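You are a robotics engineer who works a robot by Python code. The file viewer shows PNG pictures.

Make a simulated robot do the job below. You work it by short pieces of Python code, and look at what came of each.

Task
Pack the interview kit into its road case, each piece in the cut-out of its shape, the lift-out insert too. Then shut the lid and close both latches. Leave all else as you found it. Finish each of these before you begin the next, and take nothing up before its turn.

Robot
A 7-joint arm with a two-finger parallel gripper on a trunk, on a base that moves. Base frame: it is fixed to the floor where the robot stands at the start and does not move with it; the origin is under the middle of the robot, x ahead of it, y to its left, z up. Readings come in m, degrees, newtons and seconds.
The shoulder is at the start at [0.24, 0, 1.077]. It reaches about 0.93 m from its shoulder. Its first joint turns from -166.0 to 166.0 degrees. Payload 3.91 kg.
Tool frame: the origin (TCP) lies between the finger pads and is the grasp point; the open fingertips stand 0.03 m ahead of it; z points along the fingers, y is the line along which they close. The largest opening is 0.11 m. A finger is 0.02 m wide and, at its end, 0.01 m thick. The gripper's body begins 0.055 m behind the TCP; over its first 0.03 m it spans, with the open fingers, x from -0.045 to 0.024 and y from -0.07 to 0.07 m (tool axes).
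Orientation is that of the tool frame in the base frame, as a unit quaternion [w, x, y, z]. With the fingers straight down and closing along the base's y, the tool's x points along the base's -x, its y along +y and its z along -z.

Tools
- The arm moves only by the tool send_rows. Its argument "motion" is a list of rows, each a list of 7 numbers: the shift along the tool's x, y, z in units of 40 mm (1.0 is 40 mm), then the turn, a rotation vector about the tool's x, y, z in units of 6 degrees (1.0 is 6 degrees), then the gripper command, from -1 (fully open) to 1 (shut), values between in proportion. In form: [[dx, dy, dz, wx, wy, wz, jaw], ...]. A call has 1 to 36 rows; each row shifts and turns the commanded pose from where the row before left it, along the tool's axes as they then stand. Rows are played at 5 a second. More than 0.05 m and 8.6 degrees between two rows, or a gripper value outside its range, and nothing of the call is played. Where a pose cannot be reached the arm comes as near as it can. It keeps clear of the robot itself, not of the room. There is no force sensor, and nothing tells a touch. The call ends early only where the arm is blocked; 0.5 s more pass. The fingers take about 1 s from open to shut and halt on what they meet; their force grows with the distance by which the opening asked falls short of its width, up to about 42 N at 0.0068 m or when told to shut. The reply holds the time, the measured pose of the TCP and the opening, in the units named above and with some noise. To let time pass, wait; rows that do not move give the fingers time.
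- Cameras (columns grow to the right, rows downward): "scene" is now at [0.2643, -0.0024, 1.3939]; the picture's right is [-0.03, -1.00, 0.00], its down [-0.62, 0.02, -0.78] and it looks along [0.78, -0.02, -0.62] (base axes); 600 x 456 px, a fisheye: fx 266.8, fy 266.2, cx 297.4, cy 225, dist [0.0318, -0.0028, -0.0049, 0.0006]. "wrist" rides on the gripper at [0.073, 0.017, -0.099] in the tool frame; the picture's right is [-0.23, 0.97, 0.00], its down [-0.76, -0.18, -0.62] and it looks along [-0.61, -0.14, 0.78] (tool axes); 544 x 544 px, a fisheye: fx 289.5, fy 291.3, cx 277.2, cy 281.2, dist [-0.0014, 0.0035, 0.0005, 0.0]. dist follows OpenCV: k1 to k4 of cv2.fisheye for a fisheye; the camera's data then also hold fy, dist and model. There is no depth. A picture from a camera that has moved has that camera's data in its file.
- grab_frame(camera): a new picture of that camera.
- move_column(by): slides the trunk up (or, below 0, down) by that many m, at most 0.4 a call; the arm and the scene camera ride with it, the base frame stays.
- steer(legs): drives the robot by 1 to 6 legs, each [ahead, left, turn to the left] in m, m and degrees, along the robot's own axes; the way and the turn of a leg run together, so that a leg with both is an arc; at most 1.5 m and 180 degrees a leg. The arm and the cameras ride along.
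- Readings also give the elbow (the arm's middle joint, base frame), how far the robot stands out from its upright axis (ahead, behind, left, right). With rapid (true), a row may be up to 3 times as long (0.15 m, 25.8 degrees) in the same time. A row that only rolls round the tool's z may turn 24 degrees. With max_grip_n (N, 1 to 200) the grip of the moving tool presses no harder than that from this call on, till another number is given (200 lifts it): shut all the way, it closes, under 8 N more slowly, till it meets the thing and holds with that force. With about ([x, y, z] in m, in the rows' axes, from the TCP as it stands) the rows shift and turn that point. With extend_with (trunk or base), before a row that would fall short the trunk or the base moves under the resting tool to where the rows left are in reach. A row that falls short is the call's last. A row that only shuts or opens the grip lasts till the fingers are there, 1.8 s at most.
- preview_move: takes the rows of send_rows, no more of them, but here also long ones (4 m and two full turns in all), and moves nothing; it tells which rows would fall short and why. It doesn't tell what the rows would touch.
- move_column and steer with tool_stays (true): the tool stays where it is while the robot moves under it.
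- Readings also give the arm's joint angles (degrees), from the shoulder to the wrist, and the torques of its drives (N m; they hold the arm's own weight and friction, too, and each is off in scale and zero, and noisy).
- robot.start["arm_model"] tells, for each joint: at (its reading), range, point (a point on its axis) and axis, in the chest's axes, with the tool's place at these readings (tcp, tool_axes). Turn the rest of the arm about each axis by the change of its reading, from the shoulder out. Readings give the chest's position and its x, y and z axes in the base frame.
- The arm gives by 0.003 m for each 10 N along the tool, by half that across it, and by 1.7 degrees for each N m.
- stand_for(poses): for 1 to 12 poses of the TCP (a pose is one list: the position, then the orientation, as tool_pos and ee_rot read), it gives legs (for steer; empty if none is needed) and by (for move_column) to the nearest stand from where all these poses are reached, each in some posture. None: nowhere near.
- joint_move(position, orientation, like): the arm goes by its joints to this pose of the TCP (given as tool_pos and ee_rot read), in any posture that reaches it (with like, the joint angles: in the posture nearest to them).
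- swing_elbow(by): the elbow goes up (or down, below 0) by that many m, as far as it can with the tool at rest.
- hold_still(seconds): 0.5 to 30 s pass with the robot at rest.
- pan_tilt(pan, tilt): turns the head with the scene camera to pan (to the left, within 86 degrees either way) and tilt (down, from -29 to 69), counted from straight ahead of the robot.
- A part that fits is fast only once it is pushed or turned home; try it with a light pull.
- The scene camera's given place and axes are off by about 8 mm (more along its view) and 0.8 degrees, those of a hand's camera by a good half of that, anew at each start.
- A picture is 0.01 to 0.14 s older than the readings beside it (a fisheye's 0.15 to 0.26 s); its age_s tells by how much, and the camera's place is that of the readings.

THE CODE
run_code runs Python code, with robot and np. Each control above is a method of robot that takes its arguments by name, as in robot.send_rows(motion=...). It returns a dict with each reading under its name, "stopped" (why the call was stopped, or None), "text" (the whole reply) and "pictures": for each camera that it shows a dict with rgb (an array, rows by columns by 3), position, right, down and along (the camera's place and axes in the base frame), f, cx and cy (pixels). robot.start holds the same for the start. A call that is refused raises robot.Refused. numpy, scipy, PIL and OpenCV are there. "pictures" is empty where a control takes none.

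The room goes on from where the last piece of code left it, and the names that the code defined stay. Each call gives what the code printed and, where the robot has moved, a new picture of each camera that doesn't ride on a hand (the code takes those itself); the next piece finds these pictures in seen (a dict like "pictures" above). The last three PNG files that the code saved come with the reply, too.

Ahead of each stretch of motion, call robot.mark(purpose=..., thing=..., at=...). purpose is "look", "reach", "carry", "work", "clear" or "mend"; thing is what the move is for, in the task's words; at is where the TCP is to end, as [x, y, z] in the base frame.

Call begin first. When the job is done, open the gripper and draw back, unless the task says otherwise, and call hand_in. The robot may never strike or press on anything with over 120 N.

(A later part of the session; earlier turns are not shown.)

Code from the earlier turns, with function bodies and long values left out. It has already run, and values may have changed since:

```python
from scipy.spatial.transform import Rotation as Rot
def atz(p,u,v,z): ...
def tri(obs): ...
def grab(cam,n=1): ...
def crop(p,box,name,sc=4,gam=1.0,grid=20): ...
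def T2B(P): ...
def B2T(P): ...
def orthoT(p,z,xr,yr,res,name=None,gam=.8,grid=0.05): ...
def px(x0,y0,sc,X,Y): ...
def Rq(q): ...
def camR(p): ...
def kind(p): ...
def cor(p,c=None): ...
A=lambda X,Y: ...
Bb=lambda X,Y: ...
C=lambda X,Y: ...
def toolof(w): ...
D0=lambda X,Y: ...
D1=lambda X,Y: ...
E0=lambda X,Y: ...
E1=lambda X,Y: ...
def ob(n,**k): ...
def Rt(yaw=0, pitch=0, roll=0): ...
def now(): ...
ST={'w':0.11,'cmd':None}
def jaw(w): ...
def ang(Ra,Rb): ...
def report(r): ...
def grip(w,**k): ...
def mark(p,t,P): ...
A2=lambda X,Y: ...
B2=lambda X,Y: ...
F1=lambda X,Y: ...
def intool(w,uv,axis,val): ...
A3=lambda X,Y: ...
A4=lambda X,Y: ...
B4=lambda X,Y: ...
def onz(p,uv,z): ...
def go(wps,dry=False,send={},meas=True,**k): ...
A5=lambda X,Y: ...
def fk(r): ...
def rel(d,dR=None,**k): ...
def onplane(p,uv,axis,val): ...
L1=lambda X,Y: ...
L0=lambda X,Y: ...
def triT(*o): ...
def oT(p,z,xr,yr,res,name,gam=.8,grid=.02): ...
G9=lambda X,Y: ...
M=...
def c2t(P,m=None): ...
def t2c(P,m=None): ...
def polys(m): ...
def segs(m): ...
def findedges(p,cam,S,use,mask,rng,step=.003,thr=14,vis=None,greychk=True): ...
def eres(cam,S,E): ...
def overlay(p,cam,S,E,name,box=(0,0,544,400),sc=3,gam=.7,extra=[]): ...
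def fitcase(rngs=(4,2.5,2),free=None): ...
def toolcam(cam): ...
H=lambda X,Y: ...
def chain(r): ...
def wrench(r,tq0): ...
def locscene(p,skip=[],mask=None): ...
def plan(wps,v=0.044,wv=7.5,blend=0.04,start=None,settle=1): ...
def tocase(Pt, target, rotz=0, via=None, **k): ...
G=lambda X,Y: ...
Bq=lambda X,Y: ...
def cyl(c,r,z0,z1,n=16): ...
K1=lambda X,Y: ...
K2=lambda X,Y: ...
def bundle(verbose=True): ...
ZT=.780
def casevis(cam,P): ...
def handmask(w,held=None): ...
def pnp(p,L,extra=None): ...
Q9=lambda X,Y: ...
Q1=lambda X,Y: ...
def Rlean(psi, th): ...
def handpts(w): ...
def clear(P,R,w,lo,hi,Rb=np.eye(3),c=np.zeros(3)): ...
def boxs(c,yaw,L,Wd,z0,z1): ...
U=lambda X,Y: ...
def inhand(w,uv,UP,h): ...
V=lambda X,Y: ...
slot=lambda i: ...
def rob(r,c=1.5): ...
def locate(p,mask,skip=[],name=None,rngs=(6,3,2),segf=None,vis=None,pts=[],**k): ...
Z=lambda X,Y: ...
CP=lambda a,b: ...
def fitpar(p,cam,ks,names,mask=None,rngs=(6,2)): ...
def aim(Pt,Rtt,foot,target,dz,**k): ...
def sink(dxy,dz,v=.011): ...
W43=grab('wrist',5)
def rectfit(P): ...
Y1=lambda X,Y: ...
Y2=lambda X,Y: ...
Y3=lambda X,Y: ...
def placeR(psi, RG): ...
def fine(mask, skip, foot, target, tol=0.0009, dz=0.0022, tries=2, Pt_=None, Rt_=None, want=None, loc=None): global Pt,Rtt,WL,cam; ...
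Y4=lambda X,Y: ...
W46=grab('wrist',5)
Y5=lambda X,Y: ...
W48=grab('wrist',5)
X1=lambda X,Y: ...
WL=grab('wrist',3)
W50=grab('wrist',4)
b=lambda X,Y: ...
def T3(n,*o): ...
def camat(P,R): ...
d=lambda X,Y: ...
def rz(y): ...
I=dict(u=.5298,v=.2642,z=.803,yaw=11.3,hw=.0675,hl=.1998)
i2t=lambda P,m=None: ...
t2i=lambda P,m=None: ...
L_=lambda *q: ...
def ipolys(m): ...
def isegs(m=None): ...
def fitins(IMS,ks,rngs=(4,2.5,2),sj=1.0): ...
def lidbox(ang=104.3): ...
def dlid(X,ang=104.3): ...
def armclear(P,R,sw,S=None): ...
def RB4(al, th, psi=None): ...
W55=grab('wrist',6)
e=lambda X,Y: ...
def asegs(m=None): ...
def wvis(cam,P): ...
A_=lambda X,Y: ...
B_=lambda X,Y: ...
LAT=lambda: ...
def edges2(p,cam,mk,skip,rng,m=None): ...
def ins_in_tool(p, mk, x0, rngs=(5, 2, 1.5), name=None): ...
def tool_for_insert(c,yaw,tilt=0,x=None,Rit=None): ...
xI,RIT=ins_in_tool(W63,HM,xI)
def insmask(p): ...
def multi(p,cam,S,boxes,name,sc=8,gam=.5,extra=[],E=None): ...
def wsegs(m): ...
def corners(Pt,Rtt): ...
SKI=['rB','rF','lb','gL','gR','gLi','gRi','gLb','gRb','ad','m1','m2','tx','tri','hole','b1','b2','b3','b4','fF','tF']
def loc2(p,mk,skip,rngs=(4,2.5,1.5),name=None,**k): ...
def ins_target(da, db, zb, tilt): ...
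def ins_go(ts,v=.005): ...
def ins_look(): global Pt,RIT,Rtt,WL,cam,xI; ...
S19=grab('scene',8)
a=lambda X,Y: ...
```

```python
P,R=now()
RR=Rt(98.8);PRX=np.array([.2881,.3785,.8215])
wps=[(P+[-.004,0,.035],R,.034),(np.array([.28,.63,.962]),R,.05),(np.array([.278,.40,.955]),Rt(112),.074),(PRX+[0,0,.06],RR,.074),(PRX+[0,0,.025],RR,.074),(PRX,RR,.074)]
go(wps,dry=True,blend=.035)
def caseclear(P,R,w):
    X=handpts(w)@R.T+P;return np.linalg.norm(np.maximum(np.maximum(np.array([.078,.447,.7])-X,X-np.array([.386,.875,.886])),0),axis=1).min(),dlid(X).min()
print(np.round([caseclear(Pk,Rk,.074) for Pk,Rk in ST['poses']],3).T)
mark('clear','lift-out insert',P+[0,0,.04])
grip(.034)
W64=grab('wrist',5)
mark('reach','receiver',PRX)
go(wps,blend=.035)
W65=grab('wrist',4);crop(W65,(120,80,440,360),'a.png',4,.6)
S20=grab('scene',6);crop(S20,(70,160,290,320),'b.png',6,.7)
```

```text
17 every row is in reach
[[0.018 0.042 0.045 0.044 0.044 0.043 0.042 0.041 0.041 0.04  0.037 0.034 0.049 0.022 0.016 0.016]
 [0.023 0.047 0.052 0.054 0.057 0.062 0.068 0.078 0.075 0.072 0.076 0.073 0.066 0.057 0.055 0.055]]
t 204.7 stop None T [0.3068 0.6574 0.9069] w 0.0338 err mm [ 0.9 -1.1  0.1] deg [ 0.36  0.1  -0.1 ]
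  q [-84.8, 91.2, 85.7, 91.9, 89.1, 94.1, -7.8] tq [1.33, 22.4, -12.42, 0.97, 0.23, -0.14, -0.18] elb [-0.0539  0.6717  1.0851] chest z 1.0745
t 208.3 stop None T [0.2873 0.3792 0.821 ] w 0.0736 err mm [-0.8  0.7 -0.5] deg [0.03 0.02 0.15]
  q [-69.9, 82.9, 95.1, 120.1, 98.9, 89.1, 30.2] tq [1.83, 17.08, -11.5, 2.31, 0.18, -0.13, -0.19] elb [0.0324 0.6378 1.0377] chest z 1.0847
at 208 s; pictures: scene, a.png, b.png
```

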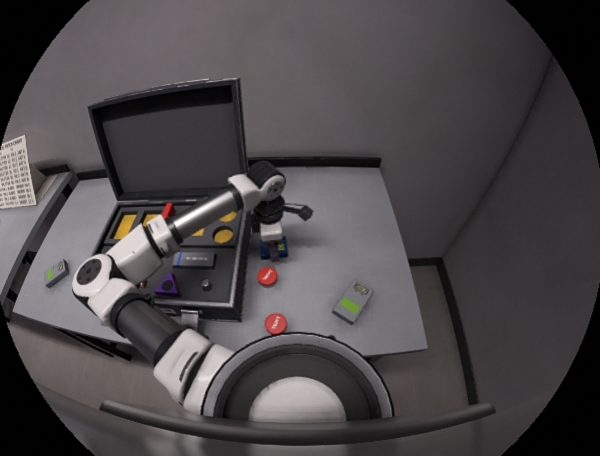

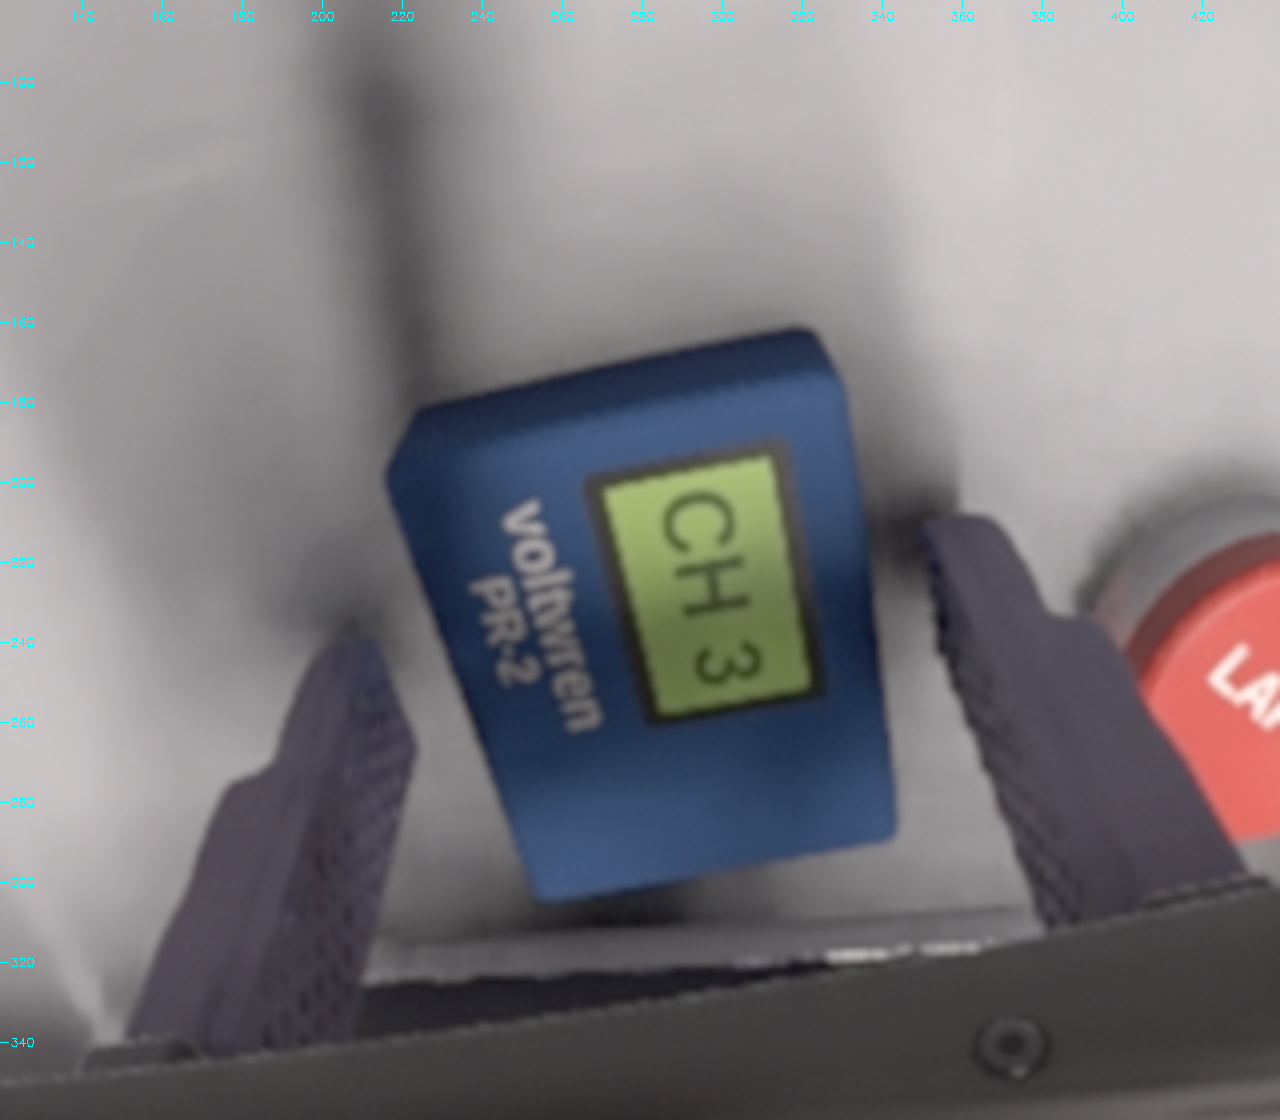

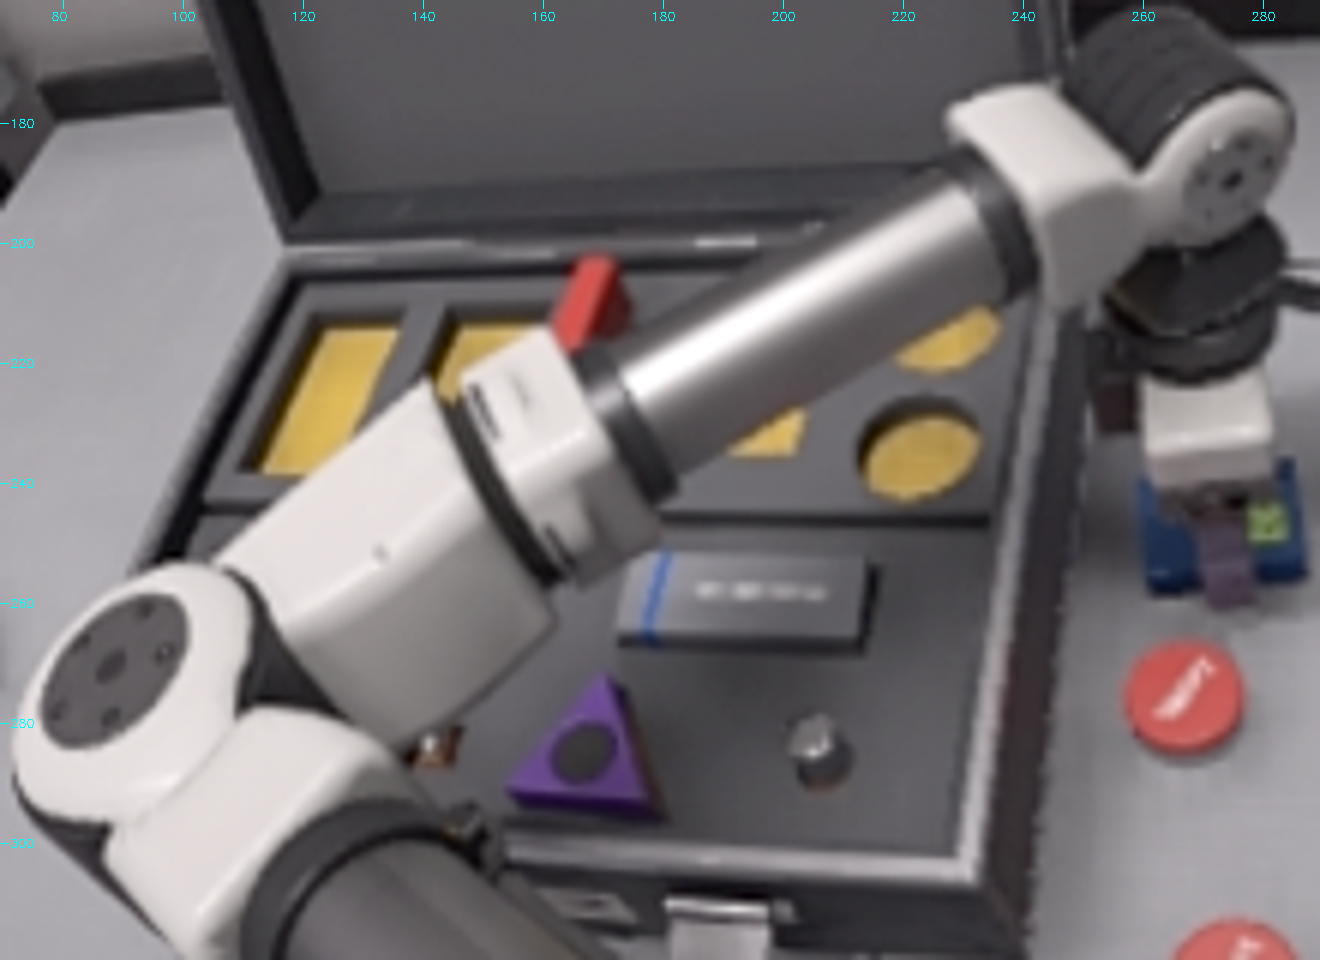

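```python
grip(0.0)
W66=grab('wrist',5);PG,RG=now();crop(W66,(200,150,360,310),'a.png',8,.5)
MK64=handmask(.034,(-.046,.046,-.01,.01,0,.036))
xI,RIT=ins_in_tool(W64,MK64,xI,rngs=(3,1.5));Pt,Rtt,cam=loc2(W64,insmask(W64)|MK64,SKI);corners(Pt,Rtt)
I0=dict(I);c_=Pt+Rtt@xI[:3];I.update(u=c_[0],v=c_[1],z=c_[2],yaw=np.degrees(Rot.from_matrix(Rtt@RIT).as_euler('zyx')[0]));print({k:round(float(I[k]),4) for k in('u','v','z','yaw')})
```

```text
t 209.6 stop None T [0.2874 0.3792 0.8213] w 0.0551 err mm [-0.7  0.7 -0.2] deg [0.04 0.01 0.16]
  q [-69.9, 82.9, 95.1, 120.1, 98.9, 89.2, 30.1] tq [1.63, 17.26, -11.39, 2.61, 0.15, -0.07, -0.1] elb [0.0324 0.6378 1.0377] chest z 1.0847
insert in tool mm [-3.7 -1.6 32.7] deg [-0.38 -0.27 -0.06] n 484 mad 0.37
loc n 206 mad 0.08 jit [-0.1 -1.3  0.6  0.3  0.   0.1]
FL gap u 2.4 gap v 1.6 over rim -36.2 over ledge 0.6
BL gap u 2.9 gap v 1.6 over rim -36.1 over ledge 0.6
FR gap u 2.6 gap v 0.2 over rim -36.0 over ledge 0.7
BR gap u 2.6 gap v 0.3 over rim -36.0 over ledge 0.7
{'u': 0.3039, 'v': 0.6592, 'z': 0.8729, 'yaw': 0.2786}
at 210 s; pictures: scene, a.png
```

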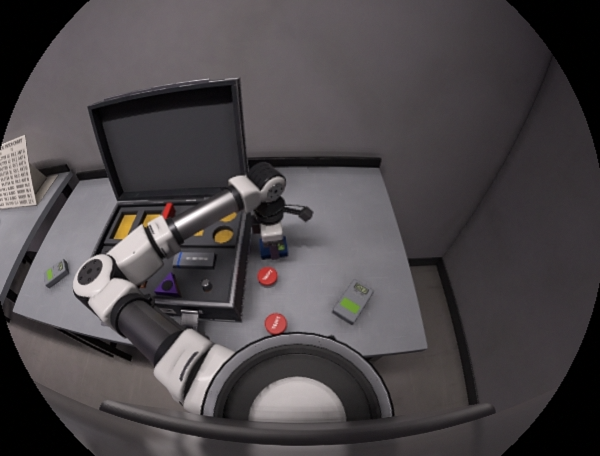

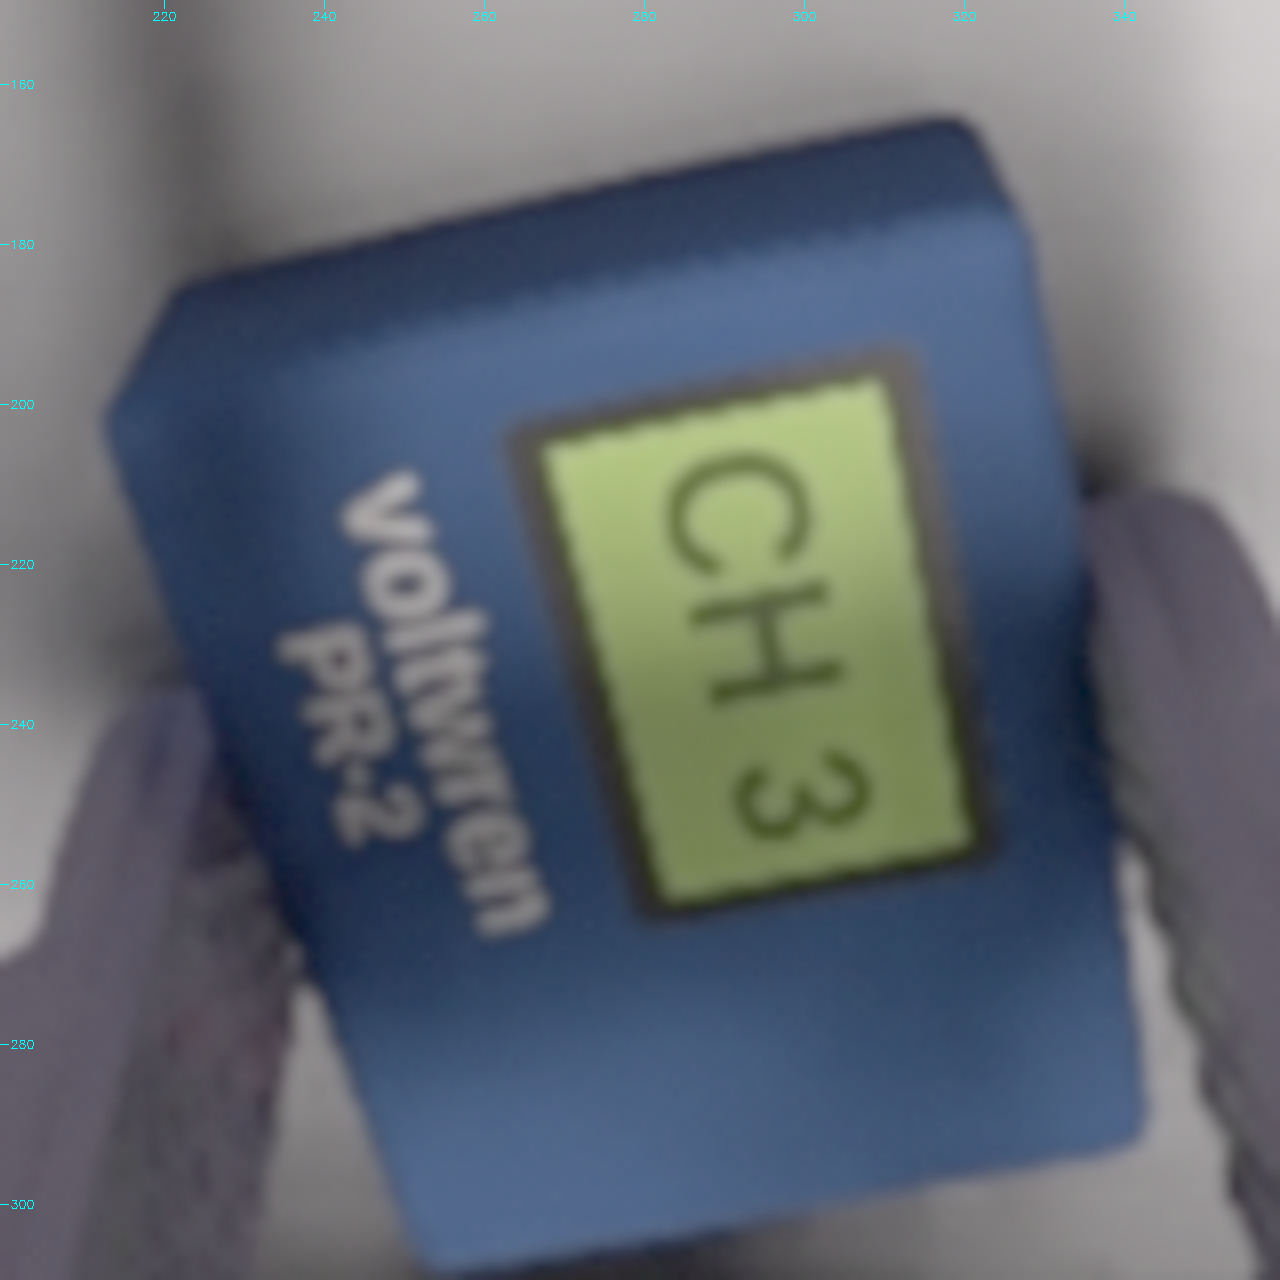

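```python
V2=lambda X,Y:px(200,150,8,X,Y)
zt=PG[2]-.802
Q=np.array([intool(W66,V2(*q),2,zt) for q in [(97,402),(1022,200),(1152,1140),(425,1282)]]);c_,y_=rectfit(Q)
print('bottom',[intool(W66,V2(*q),2,PG[2]-ZT) for q in [(178,288),(968,110)]])
FOOT=np.array([c_[0],c_[1],PG[2]-ZT])
def icen(k):return i2t([(I[k+'0']+I[k+'1'])/2,(I[k+'t0']+I[k+'t1'])/2,0]) if k+'0' in I else i2t([I[k+'s'],I[k+'t'],0])
def ivis(cam,P):
    o=B2T(cam['position']);q=B2T(P);x=t2c(q+(o-q)*(.8855-q[2])/(o[2]-q[2]))
    if not(x[0]<.372 and .461<x[1]<.858):return False
    for h in np.linspace(0,.035,6):
        y=t2i(q+(o-q)*h/(o[2]-q[2]))
        if abs(y[0])<.048 and abs(y[1])<.012:return False
    return True
def locI(p,mask,skip=[],name=None,rngs=(5,2.5,1.5),**k):
    return locate(p,mask,list(skip)+['out'],name,rngs=rngs,segf=isegs,vis=ivis,**k)
IF=[]
RP=placeR(180+I['yaw'],RG)
tgt=icen('rx')-RP@FOOT+[0,0,.007];print(tgt)
wps=[(PG+[0,-.002,.05],RG,0),(np.array([.282,.385,.955]),rz(15)@RG,0),(np.array([.285,.55,.955]),RP,0),(tgt+[0,0,.012],RP,0),(tgt,RP,0)]
go(wps,dry=True,blend=.035)
print(np.round([caseclear(Pk,Rk,.055) for Pk,Rk in ST['poses']],3).T)
hb=np.array([FOOT+[s_*.036,t_*.028,0] for s_ in(-1,1) for t_ in(-1,1)])
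print([(round((hb@Rk.T+Pk)[:,1].max(),3),round((hb@Rk.T+Pk)[:,2].min(),3)) for Pk,Rk in ST['poses']])
```

```text
centre [-0.0018 -0.0007  0.0193] L1 0.0554 L2 0.0721 yaw1 90.0 skew 1.0
bottom [array([ 0.0334, -0.0273,  0.0413]), array([0.0333, 0.0267, 0.0413])]
[0.306  0.5828 0.9212]
17 every row is in reach
[[0.022 0.05  0.044 0.047 0.04  0.039 0.039 0.039 0.039 0.039 0.039 0.039 0.036 0.023 0.01  0.005]
 [0.058 0.071 0.086 0.089 0.082 0.077 0.079 0.075 0.058 0.051 0.048 0.046 0.042 0.026 0.017 0.016]]
[(np.float64(0.42), np.float64(0.805)), (np.float64(0.422), np.float64(0.846)), (np.float64(0.428), np.float64(0.886)), (np.float64(0.438), np.float64(0.91)), (np.float64(0.455), np.float64(0.914)), (np.float64(0.473), np.float64(0.914)), (np.float64(0.49), np.float64(0.914)), (np.float64(0.506), np.float64(0.914)), (np.float64(0.522), np.float64(0.914)), (np.float64(0.537), np.float64(0.914)), (np.float64(0.551), np.float64(0.914)), (np.float64(0.565), np.float64(0.914)), (np.float64(0.58), np.float64(0.911)), (np.float64(0.603), np.float64(0.898)), (np.float64(0.612), np.float64(0.885)), (np.float64(0.612), np.float64(0.88))]
at 210 s; pictures: scene
```

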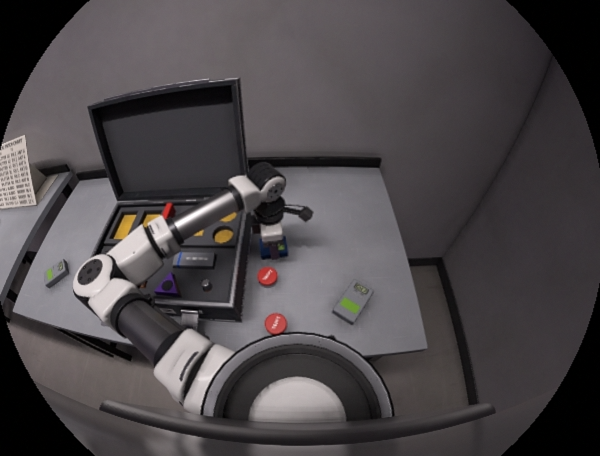

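```python
mark('carry','receiver',tgt-[0,0,.017])
go(wps,blend=.035)
W67=grab('wrist',5)
mk=handmask(.055,(FOOT[0]-.0355,FOOT[0]+.0355,-.0283,.027,zt,FOOT[2]))
Pt,Rtt,cam=locI(W67,mk,IF,'a.png',box=(0,0,544,380),sc=3)
print('err',icen('rx')-(Pt+Rtt@FOOT))
crop(W67,(200,150,360,310),'b.png',6,.6)
```

```text
t 213.1 stop None T [0.3071 0.5804 0.921 ] w 0.0551 err mm [ 1.1 -2.3 -0.2] deg [ 0.22 -0.12 -0.07]
  q [-83.0, 92.6, 84.4, 101.5, 86.5, 95.1, -19.4] tq [1.82, 21.17, -12.93, 0.51, 0.26, -0.22, -0.19] elb [-0.0436  0.6682  1.0947] chest z 1.0723
locate n 240 mad 0.12 jit [-1.   1.5 -1.  -0.9 -0.9 -0.4] tool(case) [0.3064 0.5814 0.9227] rot [179.95  -0.04   0.29]
err [-0.0008  0.0009 -0.0086]
at 213 s; pictures: scene, a.png, b.png
```

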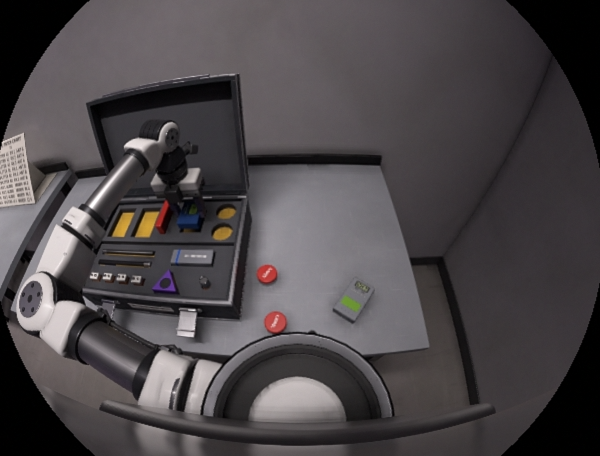

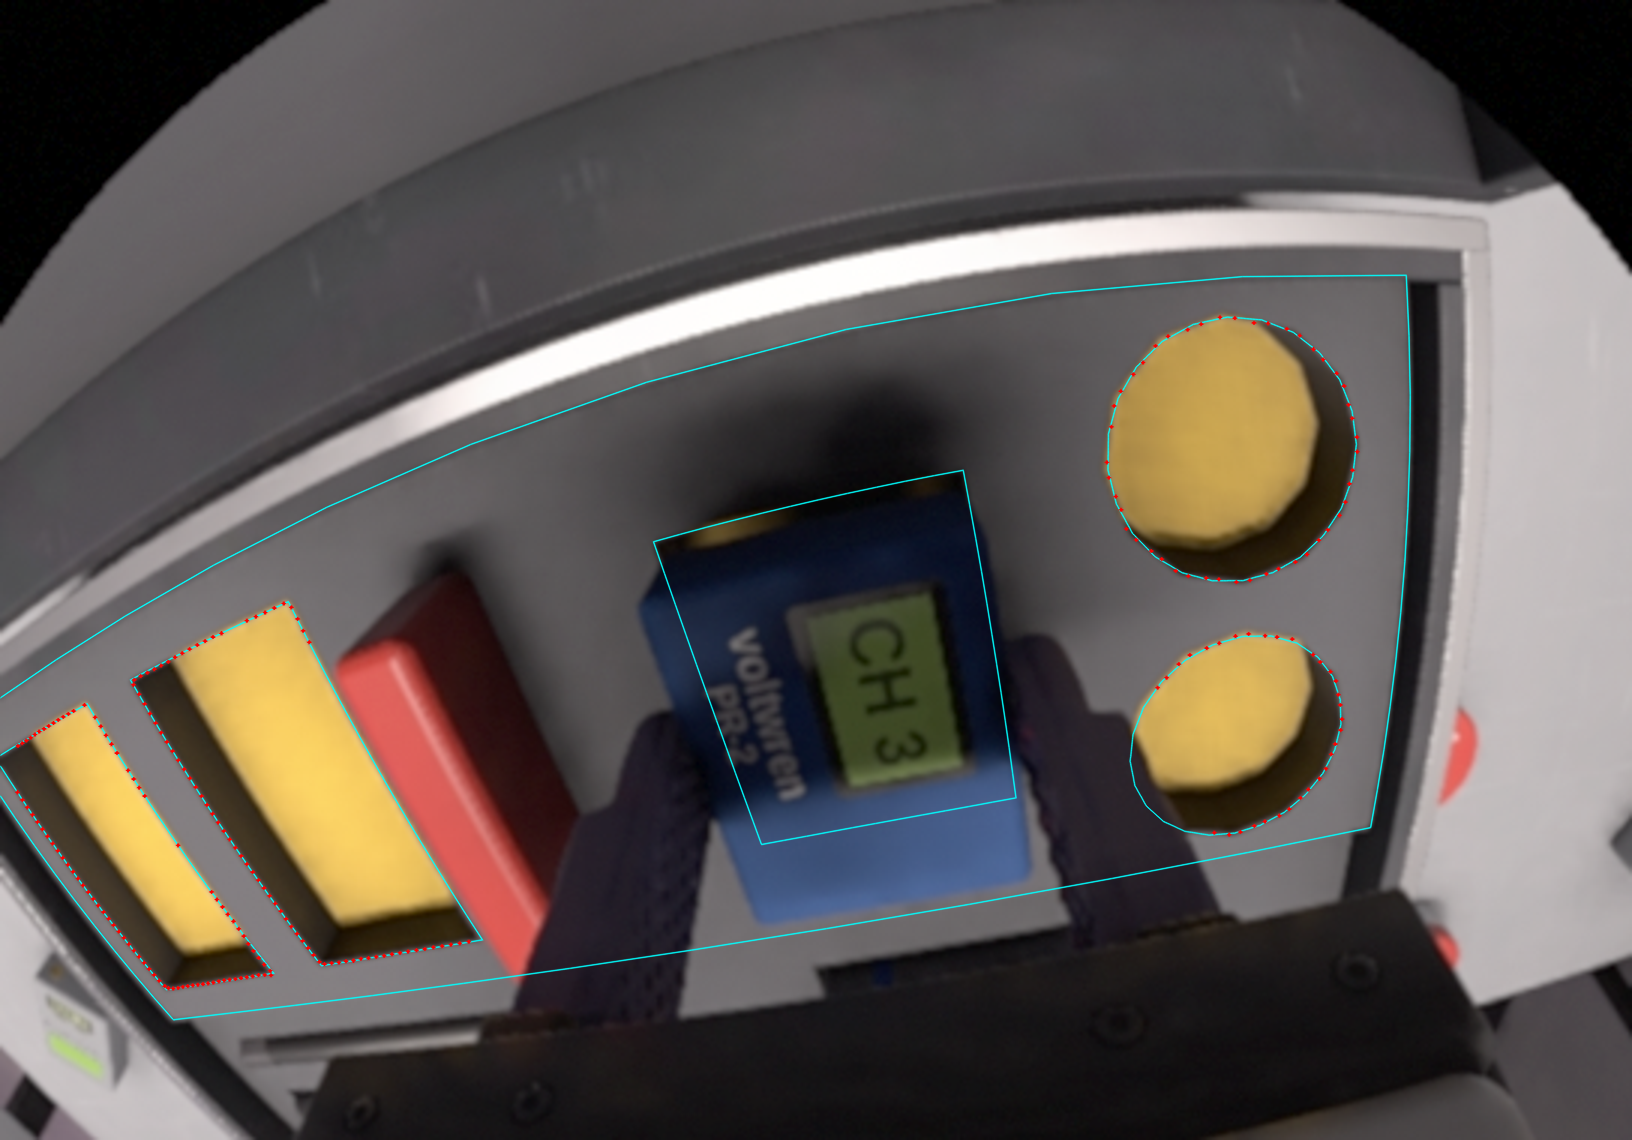

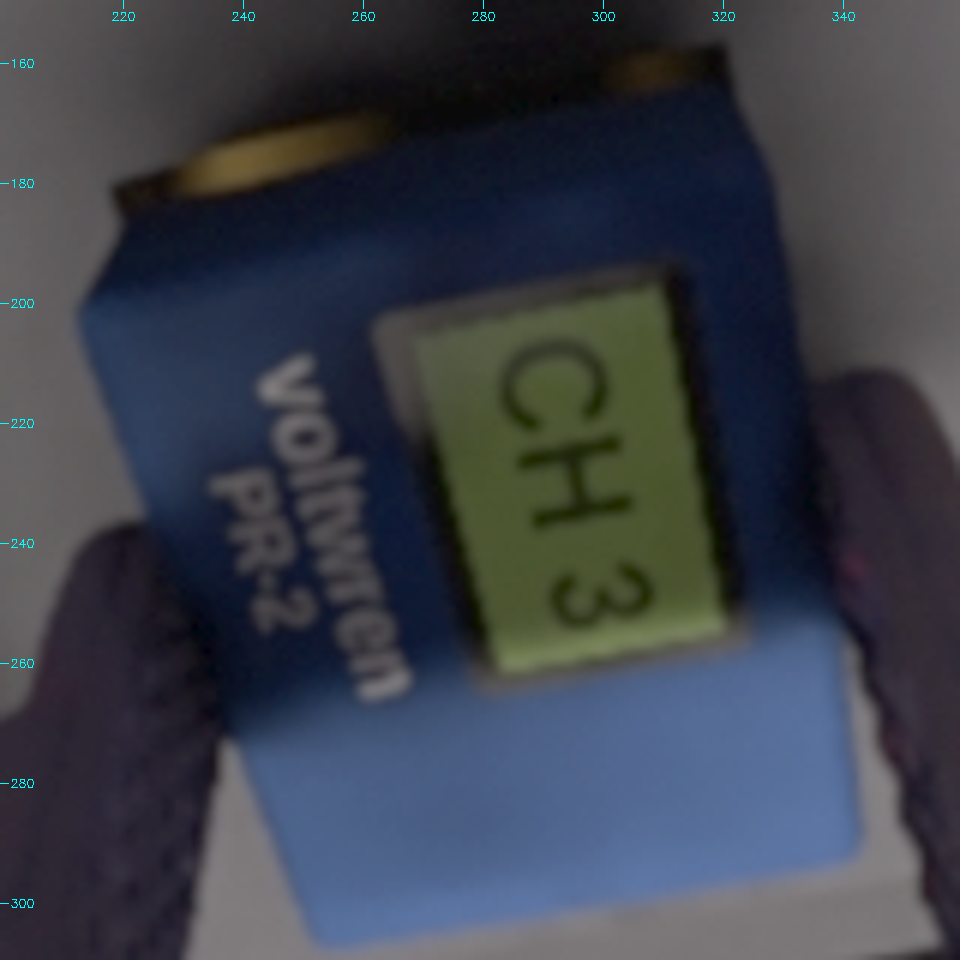

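```python
def seat(k,mk,depth=.009,tol=.0011):
    global Pt,Rtt,cam,WL
    err=fine(mk,IF,FOOT,t2c(icen(k)),tol=tol,want=RP,loc=locI)
    if np.abs(err[:2]).max()>.0016:raise RuntimeError('off')
    sink(err[:2],-err[2]+depth,v=.005)
    WL=grab('wrist',4);Pt,Rtt,cam=locI(WL,mk,IF+[k]);print('foot',np.round((Pt+Rtt@FOOT-icen(k))*1e3,1))
seat('rx',mk)
overlay(WL,cam,isegs()[0],None,'a.png',box=(180,130,380,330),sc=6,gam=.5)
```

```text
move mm [-0.8  1.1 -6.4] deg [-0.29  0.08  0.08]
t 213.7 stop None T [0.3066 0.5851 0.9143] w 0.0551 err mm [ 0.2  3.6 -0.4] deg [-0.27 -0.12 -0.13]
  q [-83.3, 91.9, 84.9, 101.4, 86.9, 94.5, -19.0] tq [1.45, 20.36, -12.63, 0.92, 0.19, -0.22, -0.15] elb [-0.0437  0.669   1.0899] chest z 1.0723
locate n 238 mad 0.16 jit [ 1.6 -0.3 -0.7 -0.6  0.1 -1.9] tool(case) [0.3065 0.5831 0.9146] rot [-180.     -0.1    -0.27]
left mm [-0.9 -0.4 -0.5]
t 214.8 stop None T [0.3065 0.5833 0.9052] w 0.0551 err mm [ 0.9 -1.3  0.4] deg [-0.05 -0.06  0.04]
  q [-83.4, 91.3, 85.7, 101.7, 87.6, 93.9, -19.1] tq [1.73, 21.37, -12.78, 0.32, 0.12, -0.1, -0.17] elb [-0.0488  0.6681  1.0852] chest z 1.0723
locate n 234 mad 0.16 jit [ 0.5  0.5  1.2 -1.2 -0.8 -1.2] tool(case) [0.3049 0.583  0.9046] rot [179.97  -0.13  -0.29]
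foot [-0.7  0.3 -9.6]
at 215 s; pictures: scene, a.png
```

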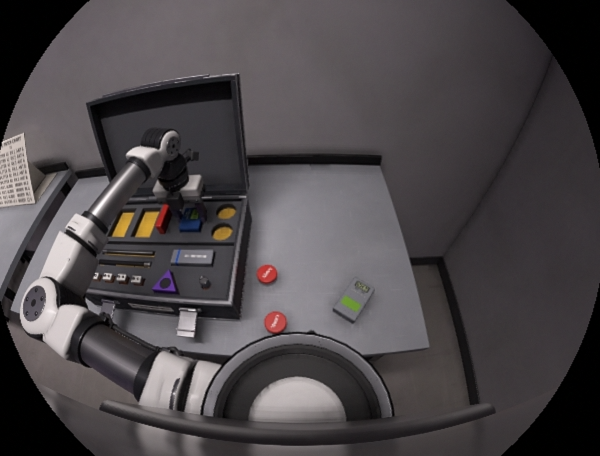

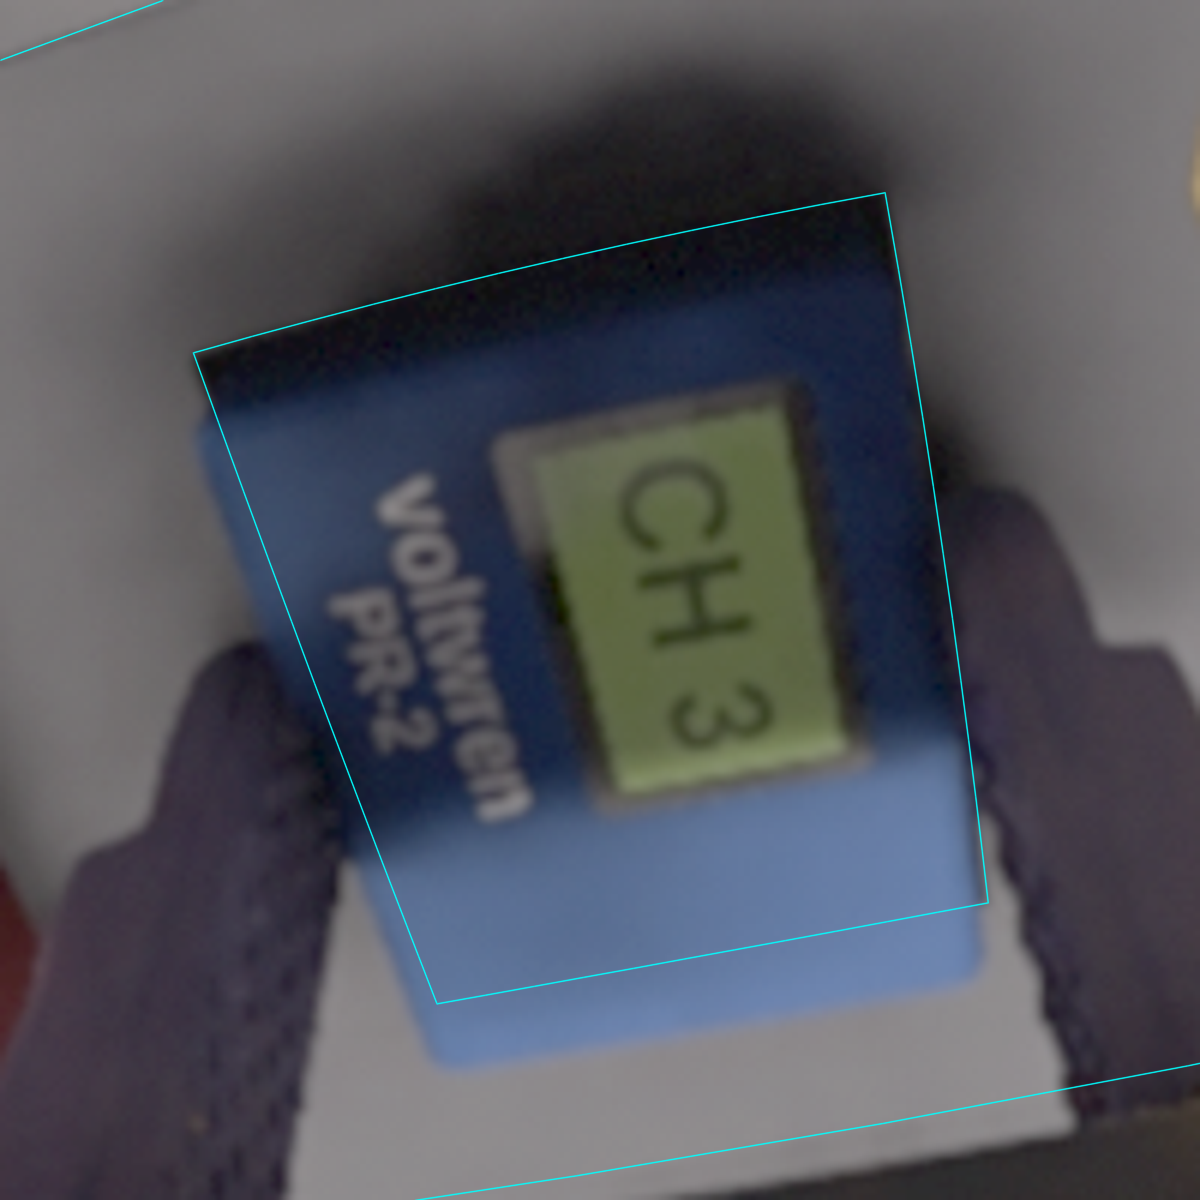

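```python
P,R=now()
RBp=Rt(143.4);PB=np.array([.1295,.1825,.8215])
wps=[(P+[-.003,0,.03],R,.066),(np.array([.28,.55,.955]),R,.08),(np.array([.20,.30,.945]),Rt(152),.08),(PB+[.004,.006,.06],RBp,.08),(PB+[0,0,.022],RBp,.08),(PB,RBp,.08)]
go(wps,dry=True,blend=.035)
print(np.round([caseclear(Pk,Rk,.08) for Pk,Rk in ST['poses']],3).T)
mark('clear','receiver',P+[0,0,.04])
grip(.066);IF.append('rx')
mark('reach','bodypack transmitter',PB)
go(wps,blend=.035)
W68=grab('wrist',4);crop(W68,(140,90,420,350),'a.png',4,.7)
```

```text
16 every row is in reach
[[0.013 0.034 0.037 0.036 0.034 0.033 0.049 0.084 0.117 0.148 0.172 0.191 0.193 0.194 0.194]
 [0.021 0.044 0.06  0.072 0.09  0.124 0.153 0.178 0.209 0.241 0.275 0.307 0.314 0.314 0.314]]
t 215.6 stop None T [0.3066 0.5833 0.9055] w 0.0662 err mm [ 0.9 -1.3  0.7] deg [-0.04 -0.08  0.04]
  q [-83.4, 91.3, 85.7, 101.7, 87.6, 93.9, -19.1] tq [1.4, 20.72, -11.97, 0.62, 0.2, -0.07, -0.16] elb [-0.0488  0.6681  1.0852] chest z 1.0724
t 219.1 stop None T [0.1292 0.1818 0.8216] w 0.08 err mm [-0.3 -0.7  0.1] deg [-0.26  0.35  0.11]
  q [-44.6, 90.2, 99.8, 143.9, 97.6, 83.9, -63.6] tq [1.23, 13.92, -9.68, 2.57, 0.24, -0.22, -0.1] elb [0.1584 0.5424 1.0692] chest z 1.0723
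at 219 s; pictures: scene, a.png
```

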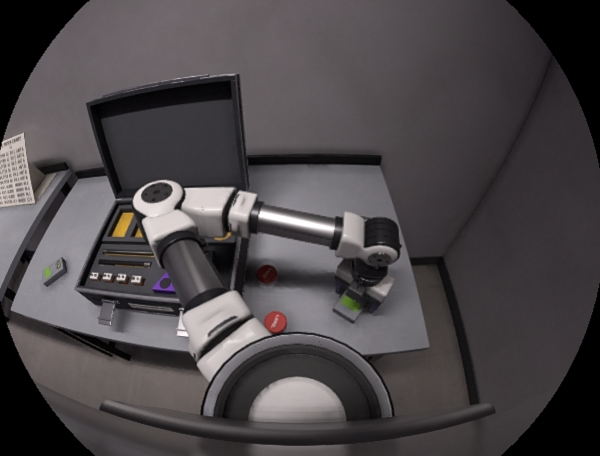

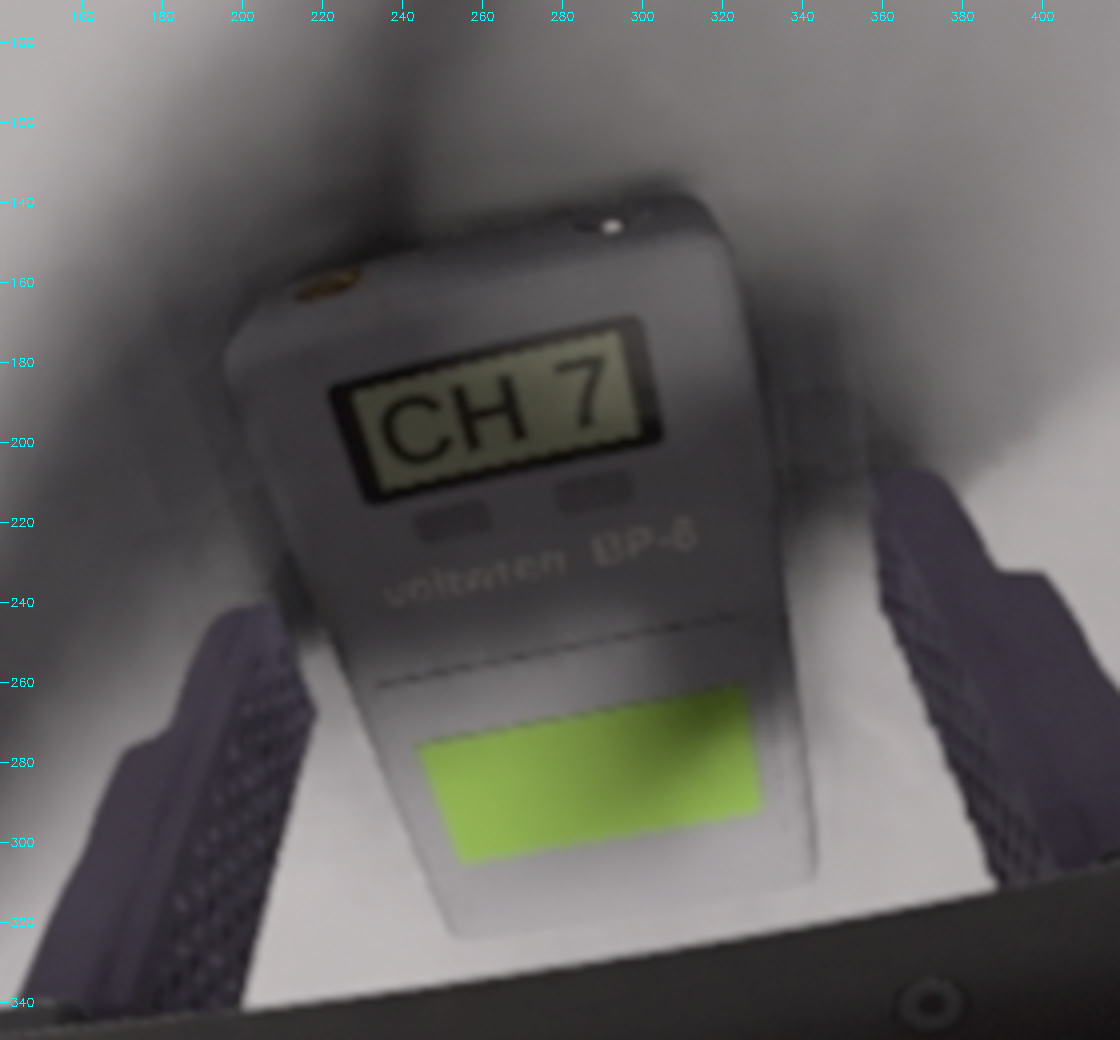

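```python
grip(0.0)
W69=grab('wrist',6);PG,RG=now();crop(W69,(180,120,370,340),'a.png',6,.6)
a=lambda X,Y:px(140,90,4,X,Y)
T3('green FL',(W68,a(417,746)),(W50,H(1387,857)),(W43,H(1210,727)))
T3('green FR',(W68,a(746,686)),(W50,H(1477,750)),(W43,H(1222,618)))
T3('green NL',(W68,a(464,866)),(W50,H(1345,832)),(W43,H(1262,724)))
```

```text
t 220.4 stop None T [0.1292 0.1818 0.8216] w 0.0578 err mm [-0.3 -0.7  0.1] deg [-0.26  0.35  0.11]
  q [-44.6, 90.2, 99.8, 143.9, 97.6, 83.9, -63.6] tq [1.59, 14.14, -9.45, 1.81, 0.21, -0.14, -0.19] elb [0.1584 0.5424 1.0692] chest z 1.0723
green FL [0.1379 0.1932 0.828 ] [[11.2, 8.1], [-4.4, -4.2], [-0.7, 4.2]]
green FR [0.1112 0.1659 0.8209] [[11.0, 7.1], [-5.9, -6.1], [1.4, 5.2]]
green NL [0.1147 0.232  0.7876] [[-4.7, -8.2], [4.4, 5.2], [-0.2, -2.5]]
at 220 s; pictures: scene, a.png
```

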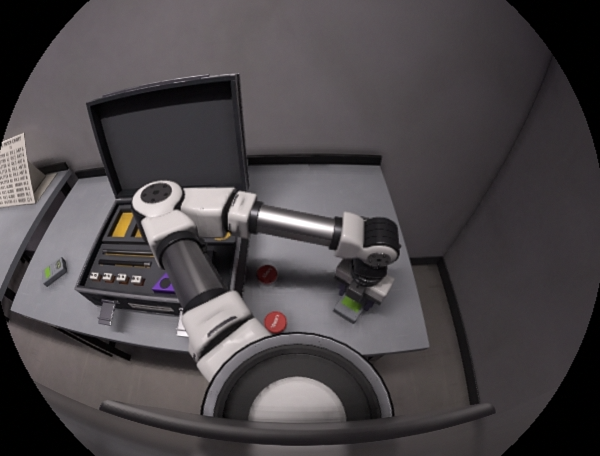

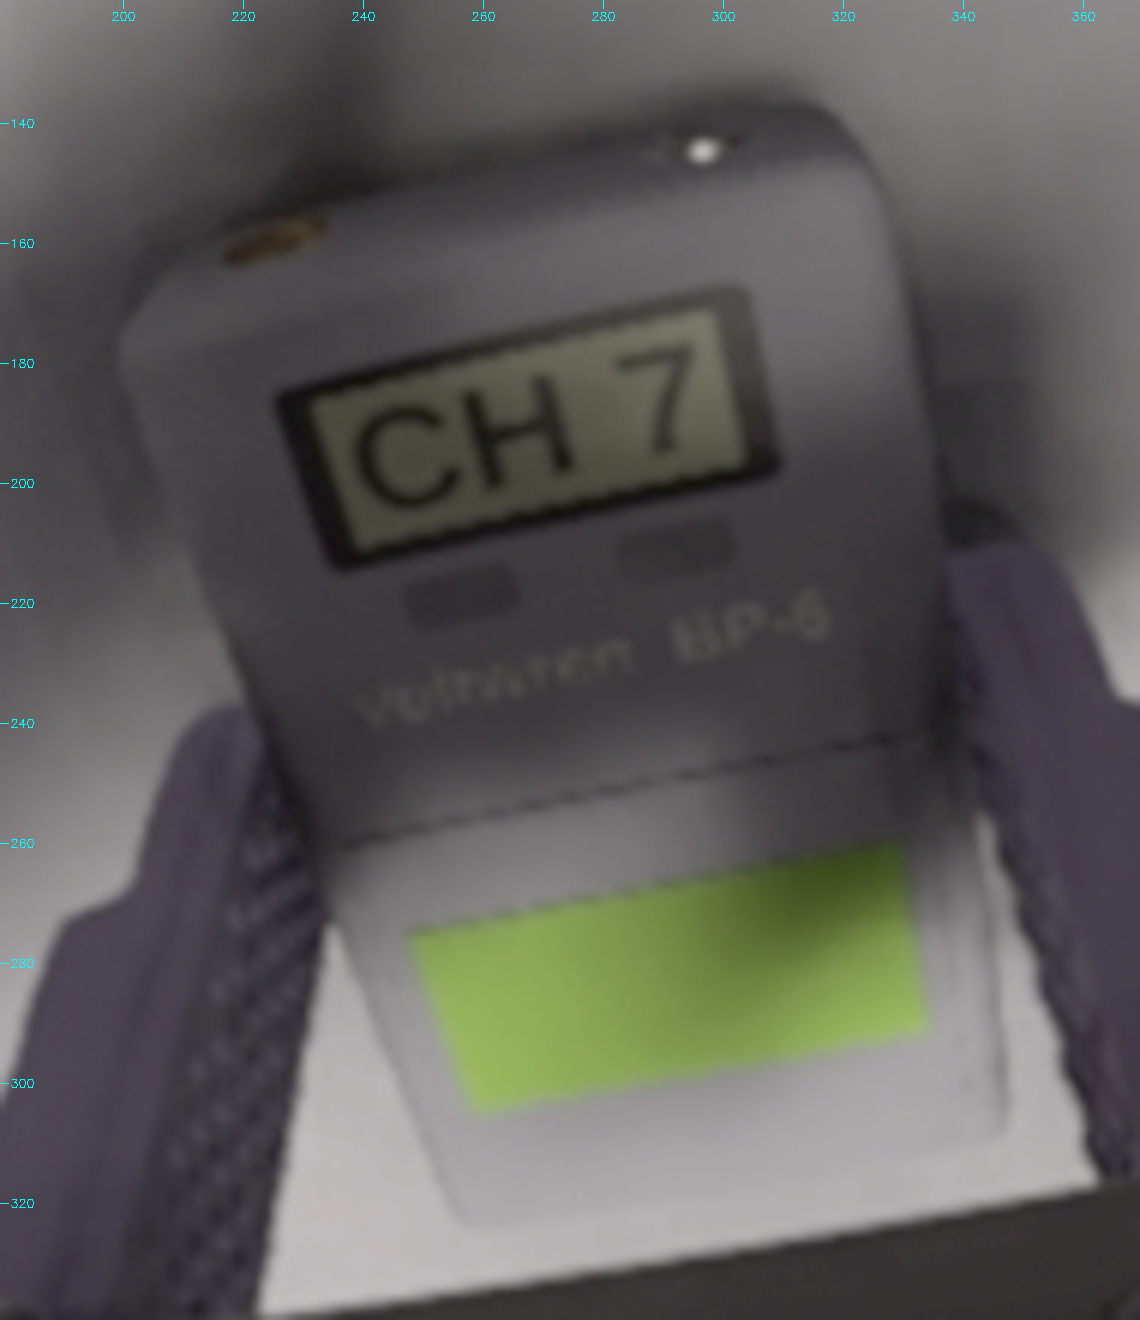

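```python
T3('green FL',(W68,a(417,746)),(W50,H(1345,832)),(W43,H(1210,727)))
T3('green FR',(W68,a(746,686)),(W50,H(1440,717)),(W43,H(1222,618)))
T3('green NL',(W68,a(464,866)),(W50,H(1387,857)),(W43,H(1262,724)))
V3=lambda X,Y:px(180,120,6,X,Y)
for ztop in(.802,.803):
    zt=PG[2]-ztop
    Q=np.array([intool(W69,V3(*q),2,zt) for q in [(110,335),(870,150),(1012,1135),(462,1235)]]);c_,y_=rectfit(Q)
print('bottom',[intool(W69,V3(*q),2,PG[2]-ZT) for q in [(200,237),(790,100)]])
for nm,qq in dict(green=[(407,932),(903,842),(930,1030),(478,1117)],disp=[(273,390),(748,282),(785,472),(335,578)]).items():
    Qg=np.array([intool(W69,V3(*q),2,PG[2]-.803) for q in qq]);print(nm);rectfit(Qg)
```

```text
green FL [0.1353 0.2064 0.807 ] [[2.4, 0.1], [-0.9, 0.3], [0.1, 0.5]]
green FR [0.108  0.1714 0.8052] [[2.6, -0.9], [-1.3, -0.0], [0.9, 0.8]]
green NL [0.1172 0.2197 0.807 ] [[2.2, 0.2], [-0.9, 0.3], [0.1, 0.4]]
centre [-0.0023 -0.001   0.0196] L1 0.0590 L2 0.1004 yaw1 89.7 skew 0.5
centre [-0.0016 -0.0009  0.0186] L1 0.0585 L2 0.0996 yaw1 89.7 skew 0.5
bottom [array([ 0.049 , -0.0273,  0.0416]), array([0.0485, 0.0247, 0.0416])]
green
centre [-0.0236 -0.0011  0.0186] L1 0.0456 L2 0.0231 yaw1 89.7 skew 0.3
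disp
centre [ 0.032  -0.0009  0.0186] L1 0.0367 L2 0.0162 yaw1 89.9 skew 0.9
at 220 s; pictures: none, as the robot has not moved
```

```python
FOOT=np.array([-.0014,-.0009,PG[2]-ZT])
RP=placeR(180+I['yaw'],RG)
tgt=icen('pR')-RP@FOOT+[0,0,.007];print(tgt)
wps=[(PG+[.004,.004,.045],RG,0),(np.array([.20,.33,.965]),rz(18)@RG,0),(np.array([.27,.55,.975]),RP,0),(np.array([.295,tgt[1]-.003,.972]),RP,0),(tgt+[0,0,.014],RP,0),(tgt,RP,0)]
go(wps,dry=True,blend=.035)
hb=np.array([FOOT+[s_*.05,t_*.03,0] for s_ in(-1,1) for t_ in(-1,1)])
print([tuple(np.round([(hb@Rk.T+Pk)[:,1].min(),(hb@Rk.T+Pk)[:,1].max(),(hb@Rk.T+Pk)[:,2].min()],3).tolist()) for Pk,Rk in ST['poses']])
mark('carry','bodypack transmitter',tgt-[0,0,.017])
go(wps,blend=.035)
W70=grab('wrist',5)
mk=handmask(.058,(FOOT[0]-.05,FOOT[0]+.05,-.03,.0285,zt,FOOT[2]))
Pt,Rtt,cam=locI(W70,mk,IF,'a.png',box=(0,0,544,380),sc=3)
print('err',icen('pR')-(Pt+Rtt@FOOT))
crop(W70,(180,120,370,340),'b.png',6,.6)
```

```text
[0.3049 0.7287 0.9216]
19 every row is in reach
[(0.132, 0.239, 0.805), (0.153, 0.259, 0.837), (0.188, 0.29, 0.86), (0.224, 0.321, 0.883), (0.26, 0.352, 0.906), (0.298, 0.386, 0.921), (0.341, 0.424, 0.925), (0.385, 0.462, 0.927), (0.429, 0.501, 0.929), (0.473, 0.539, 0.931), (0.517, 0.577, 0.932), (0.56, 0.62, 0.932), (0.603, 0.663, 0.932), (0.646, 0.706, 0.931), (0.687, 0.747, 0.929), (0.698, 0.759, 0.904), (0.699, 0.76, 0.885), (0.699, 0.76, 0.88)]
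t 224.3 stop None T [0.3037 0.7294 0.9242] w 0.0578 err mm [-1.1  0.7  2.6] deg [ 0.36 -0.05  0.17]
  q [-84.3, 93.5, 86.3, 79.4, 87.1, 94.4, 3.8] tq [2.4, 24.67, -12.47, 0.76, 0.15, -0.17, -0.21] elb [-0.0502  0.6677  1.1011] chest z 1.0784
locate n 85 mad 0.05 jit [-0.7  2.2 -2.  -0.7 -0.2 -0.2] tool(case) [0.3036 0.7299 0.9272] rot [-179.8     0.12   -0.03]
err [ 0.0015 -0.0018 -0.0126]
at 224 s; pictures: scene, a.png, b.png
```

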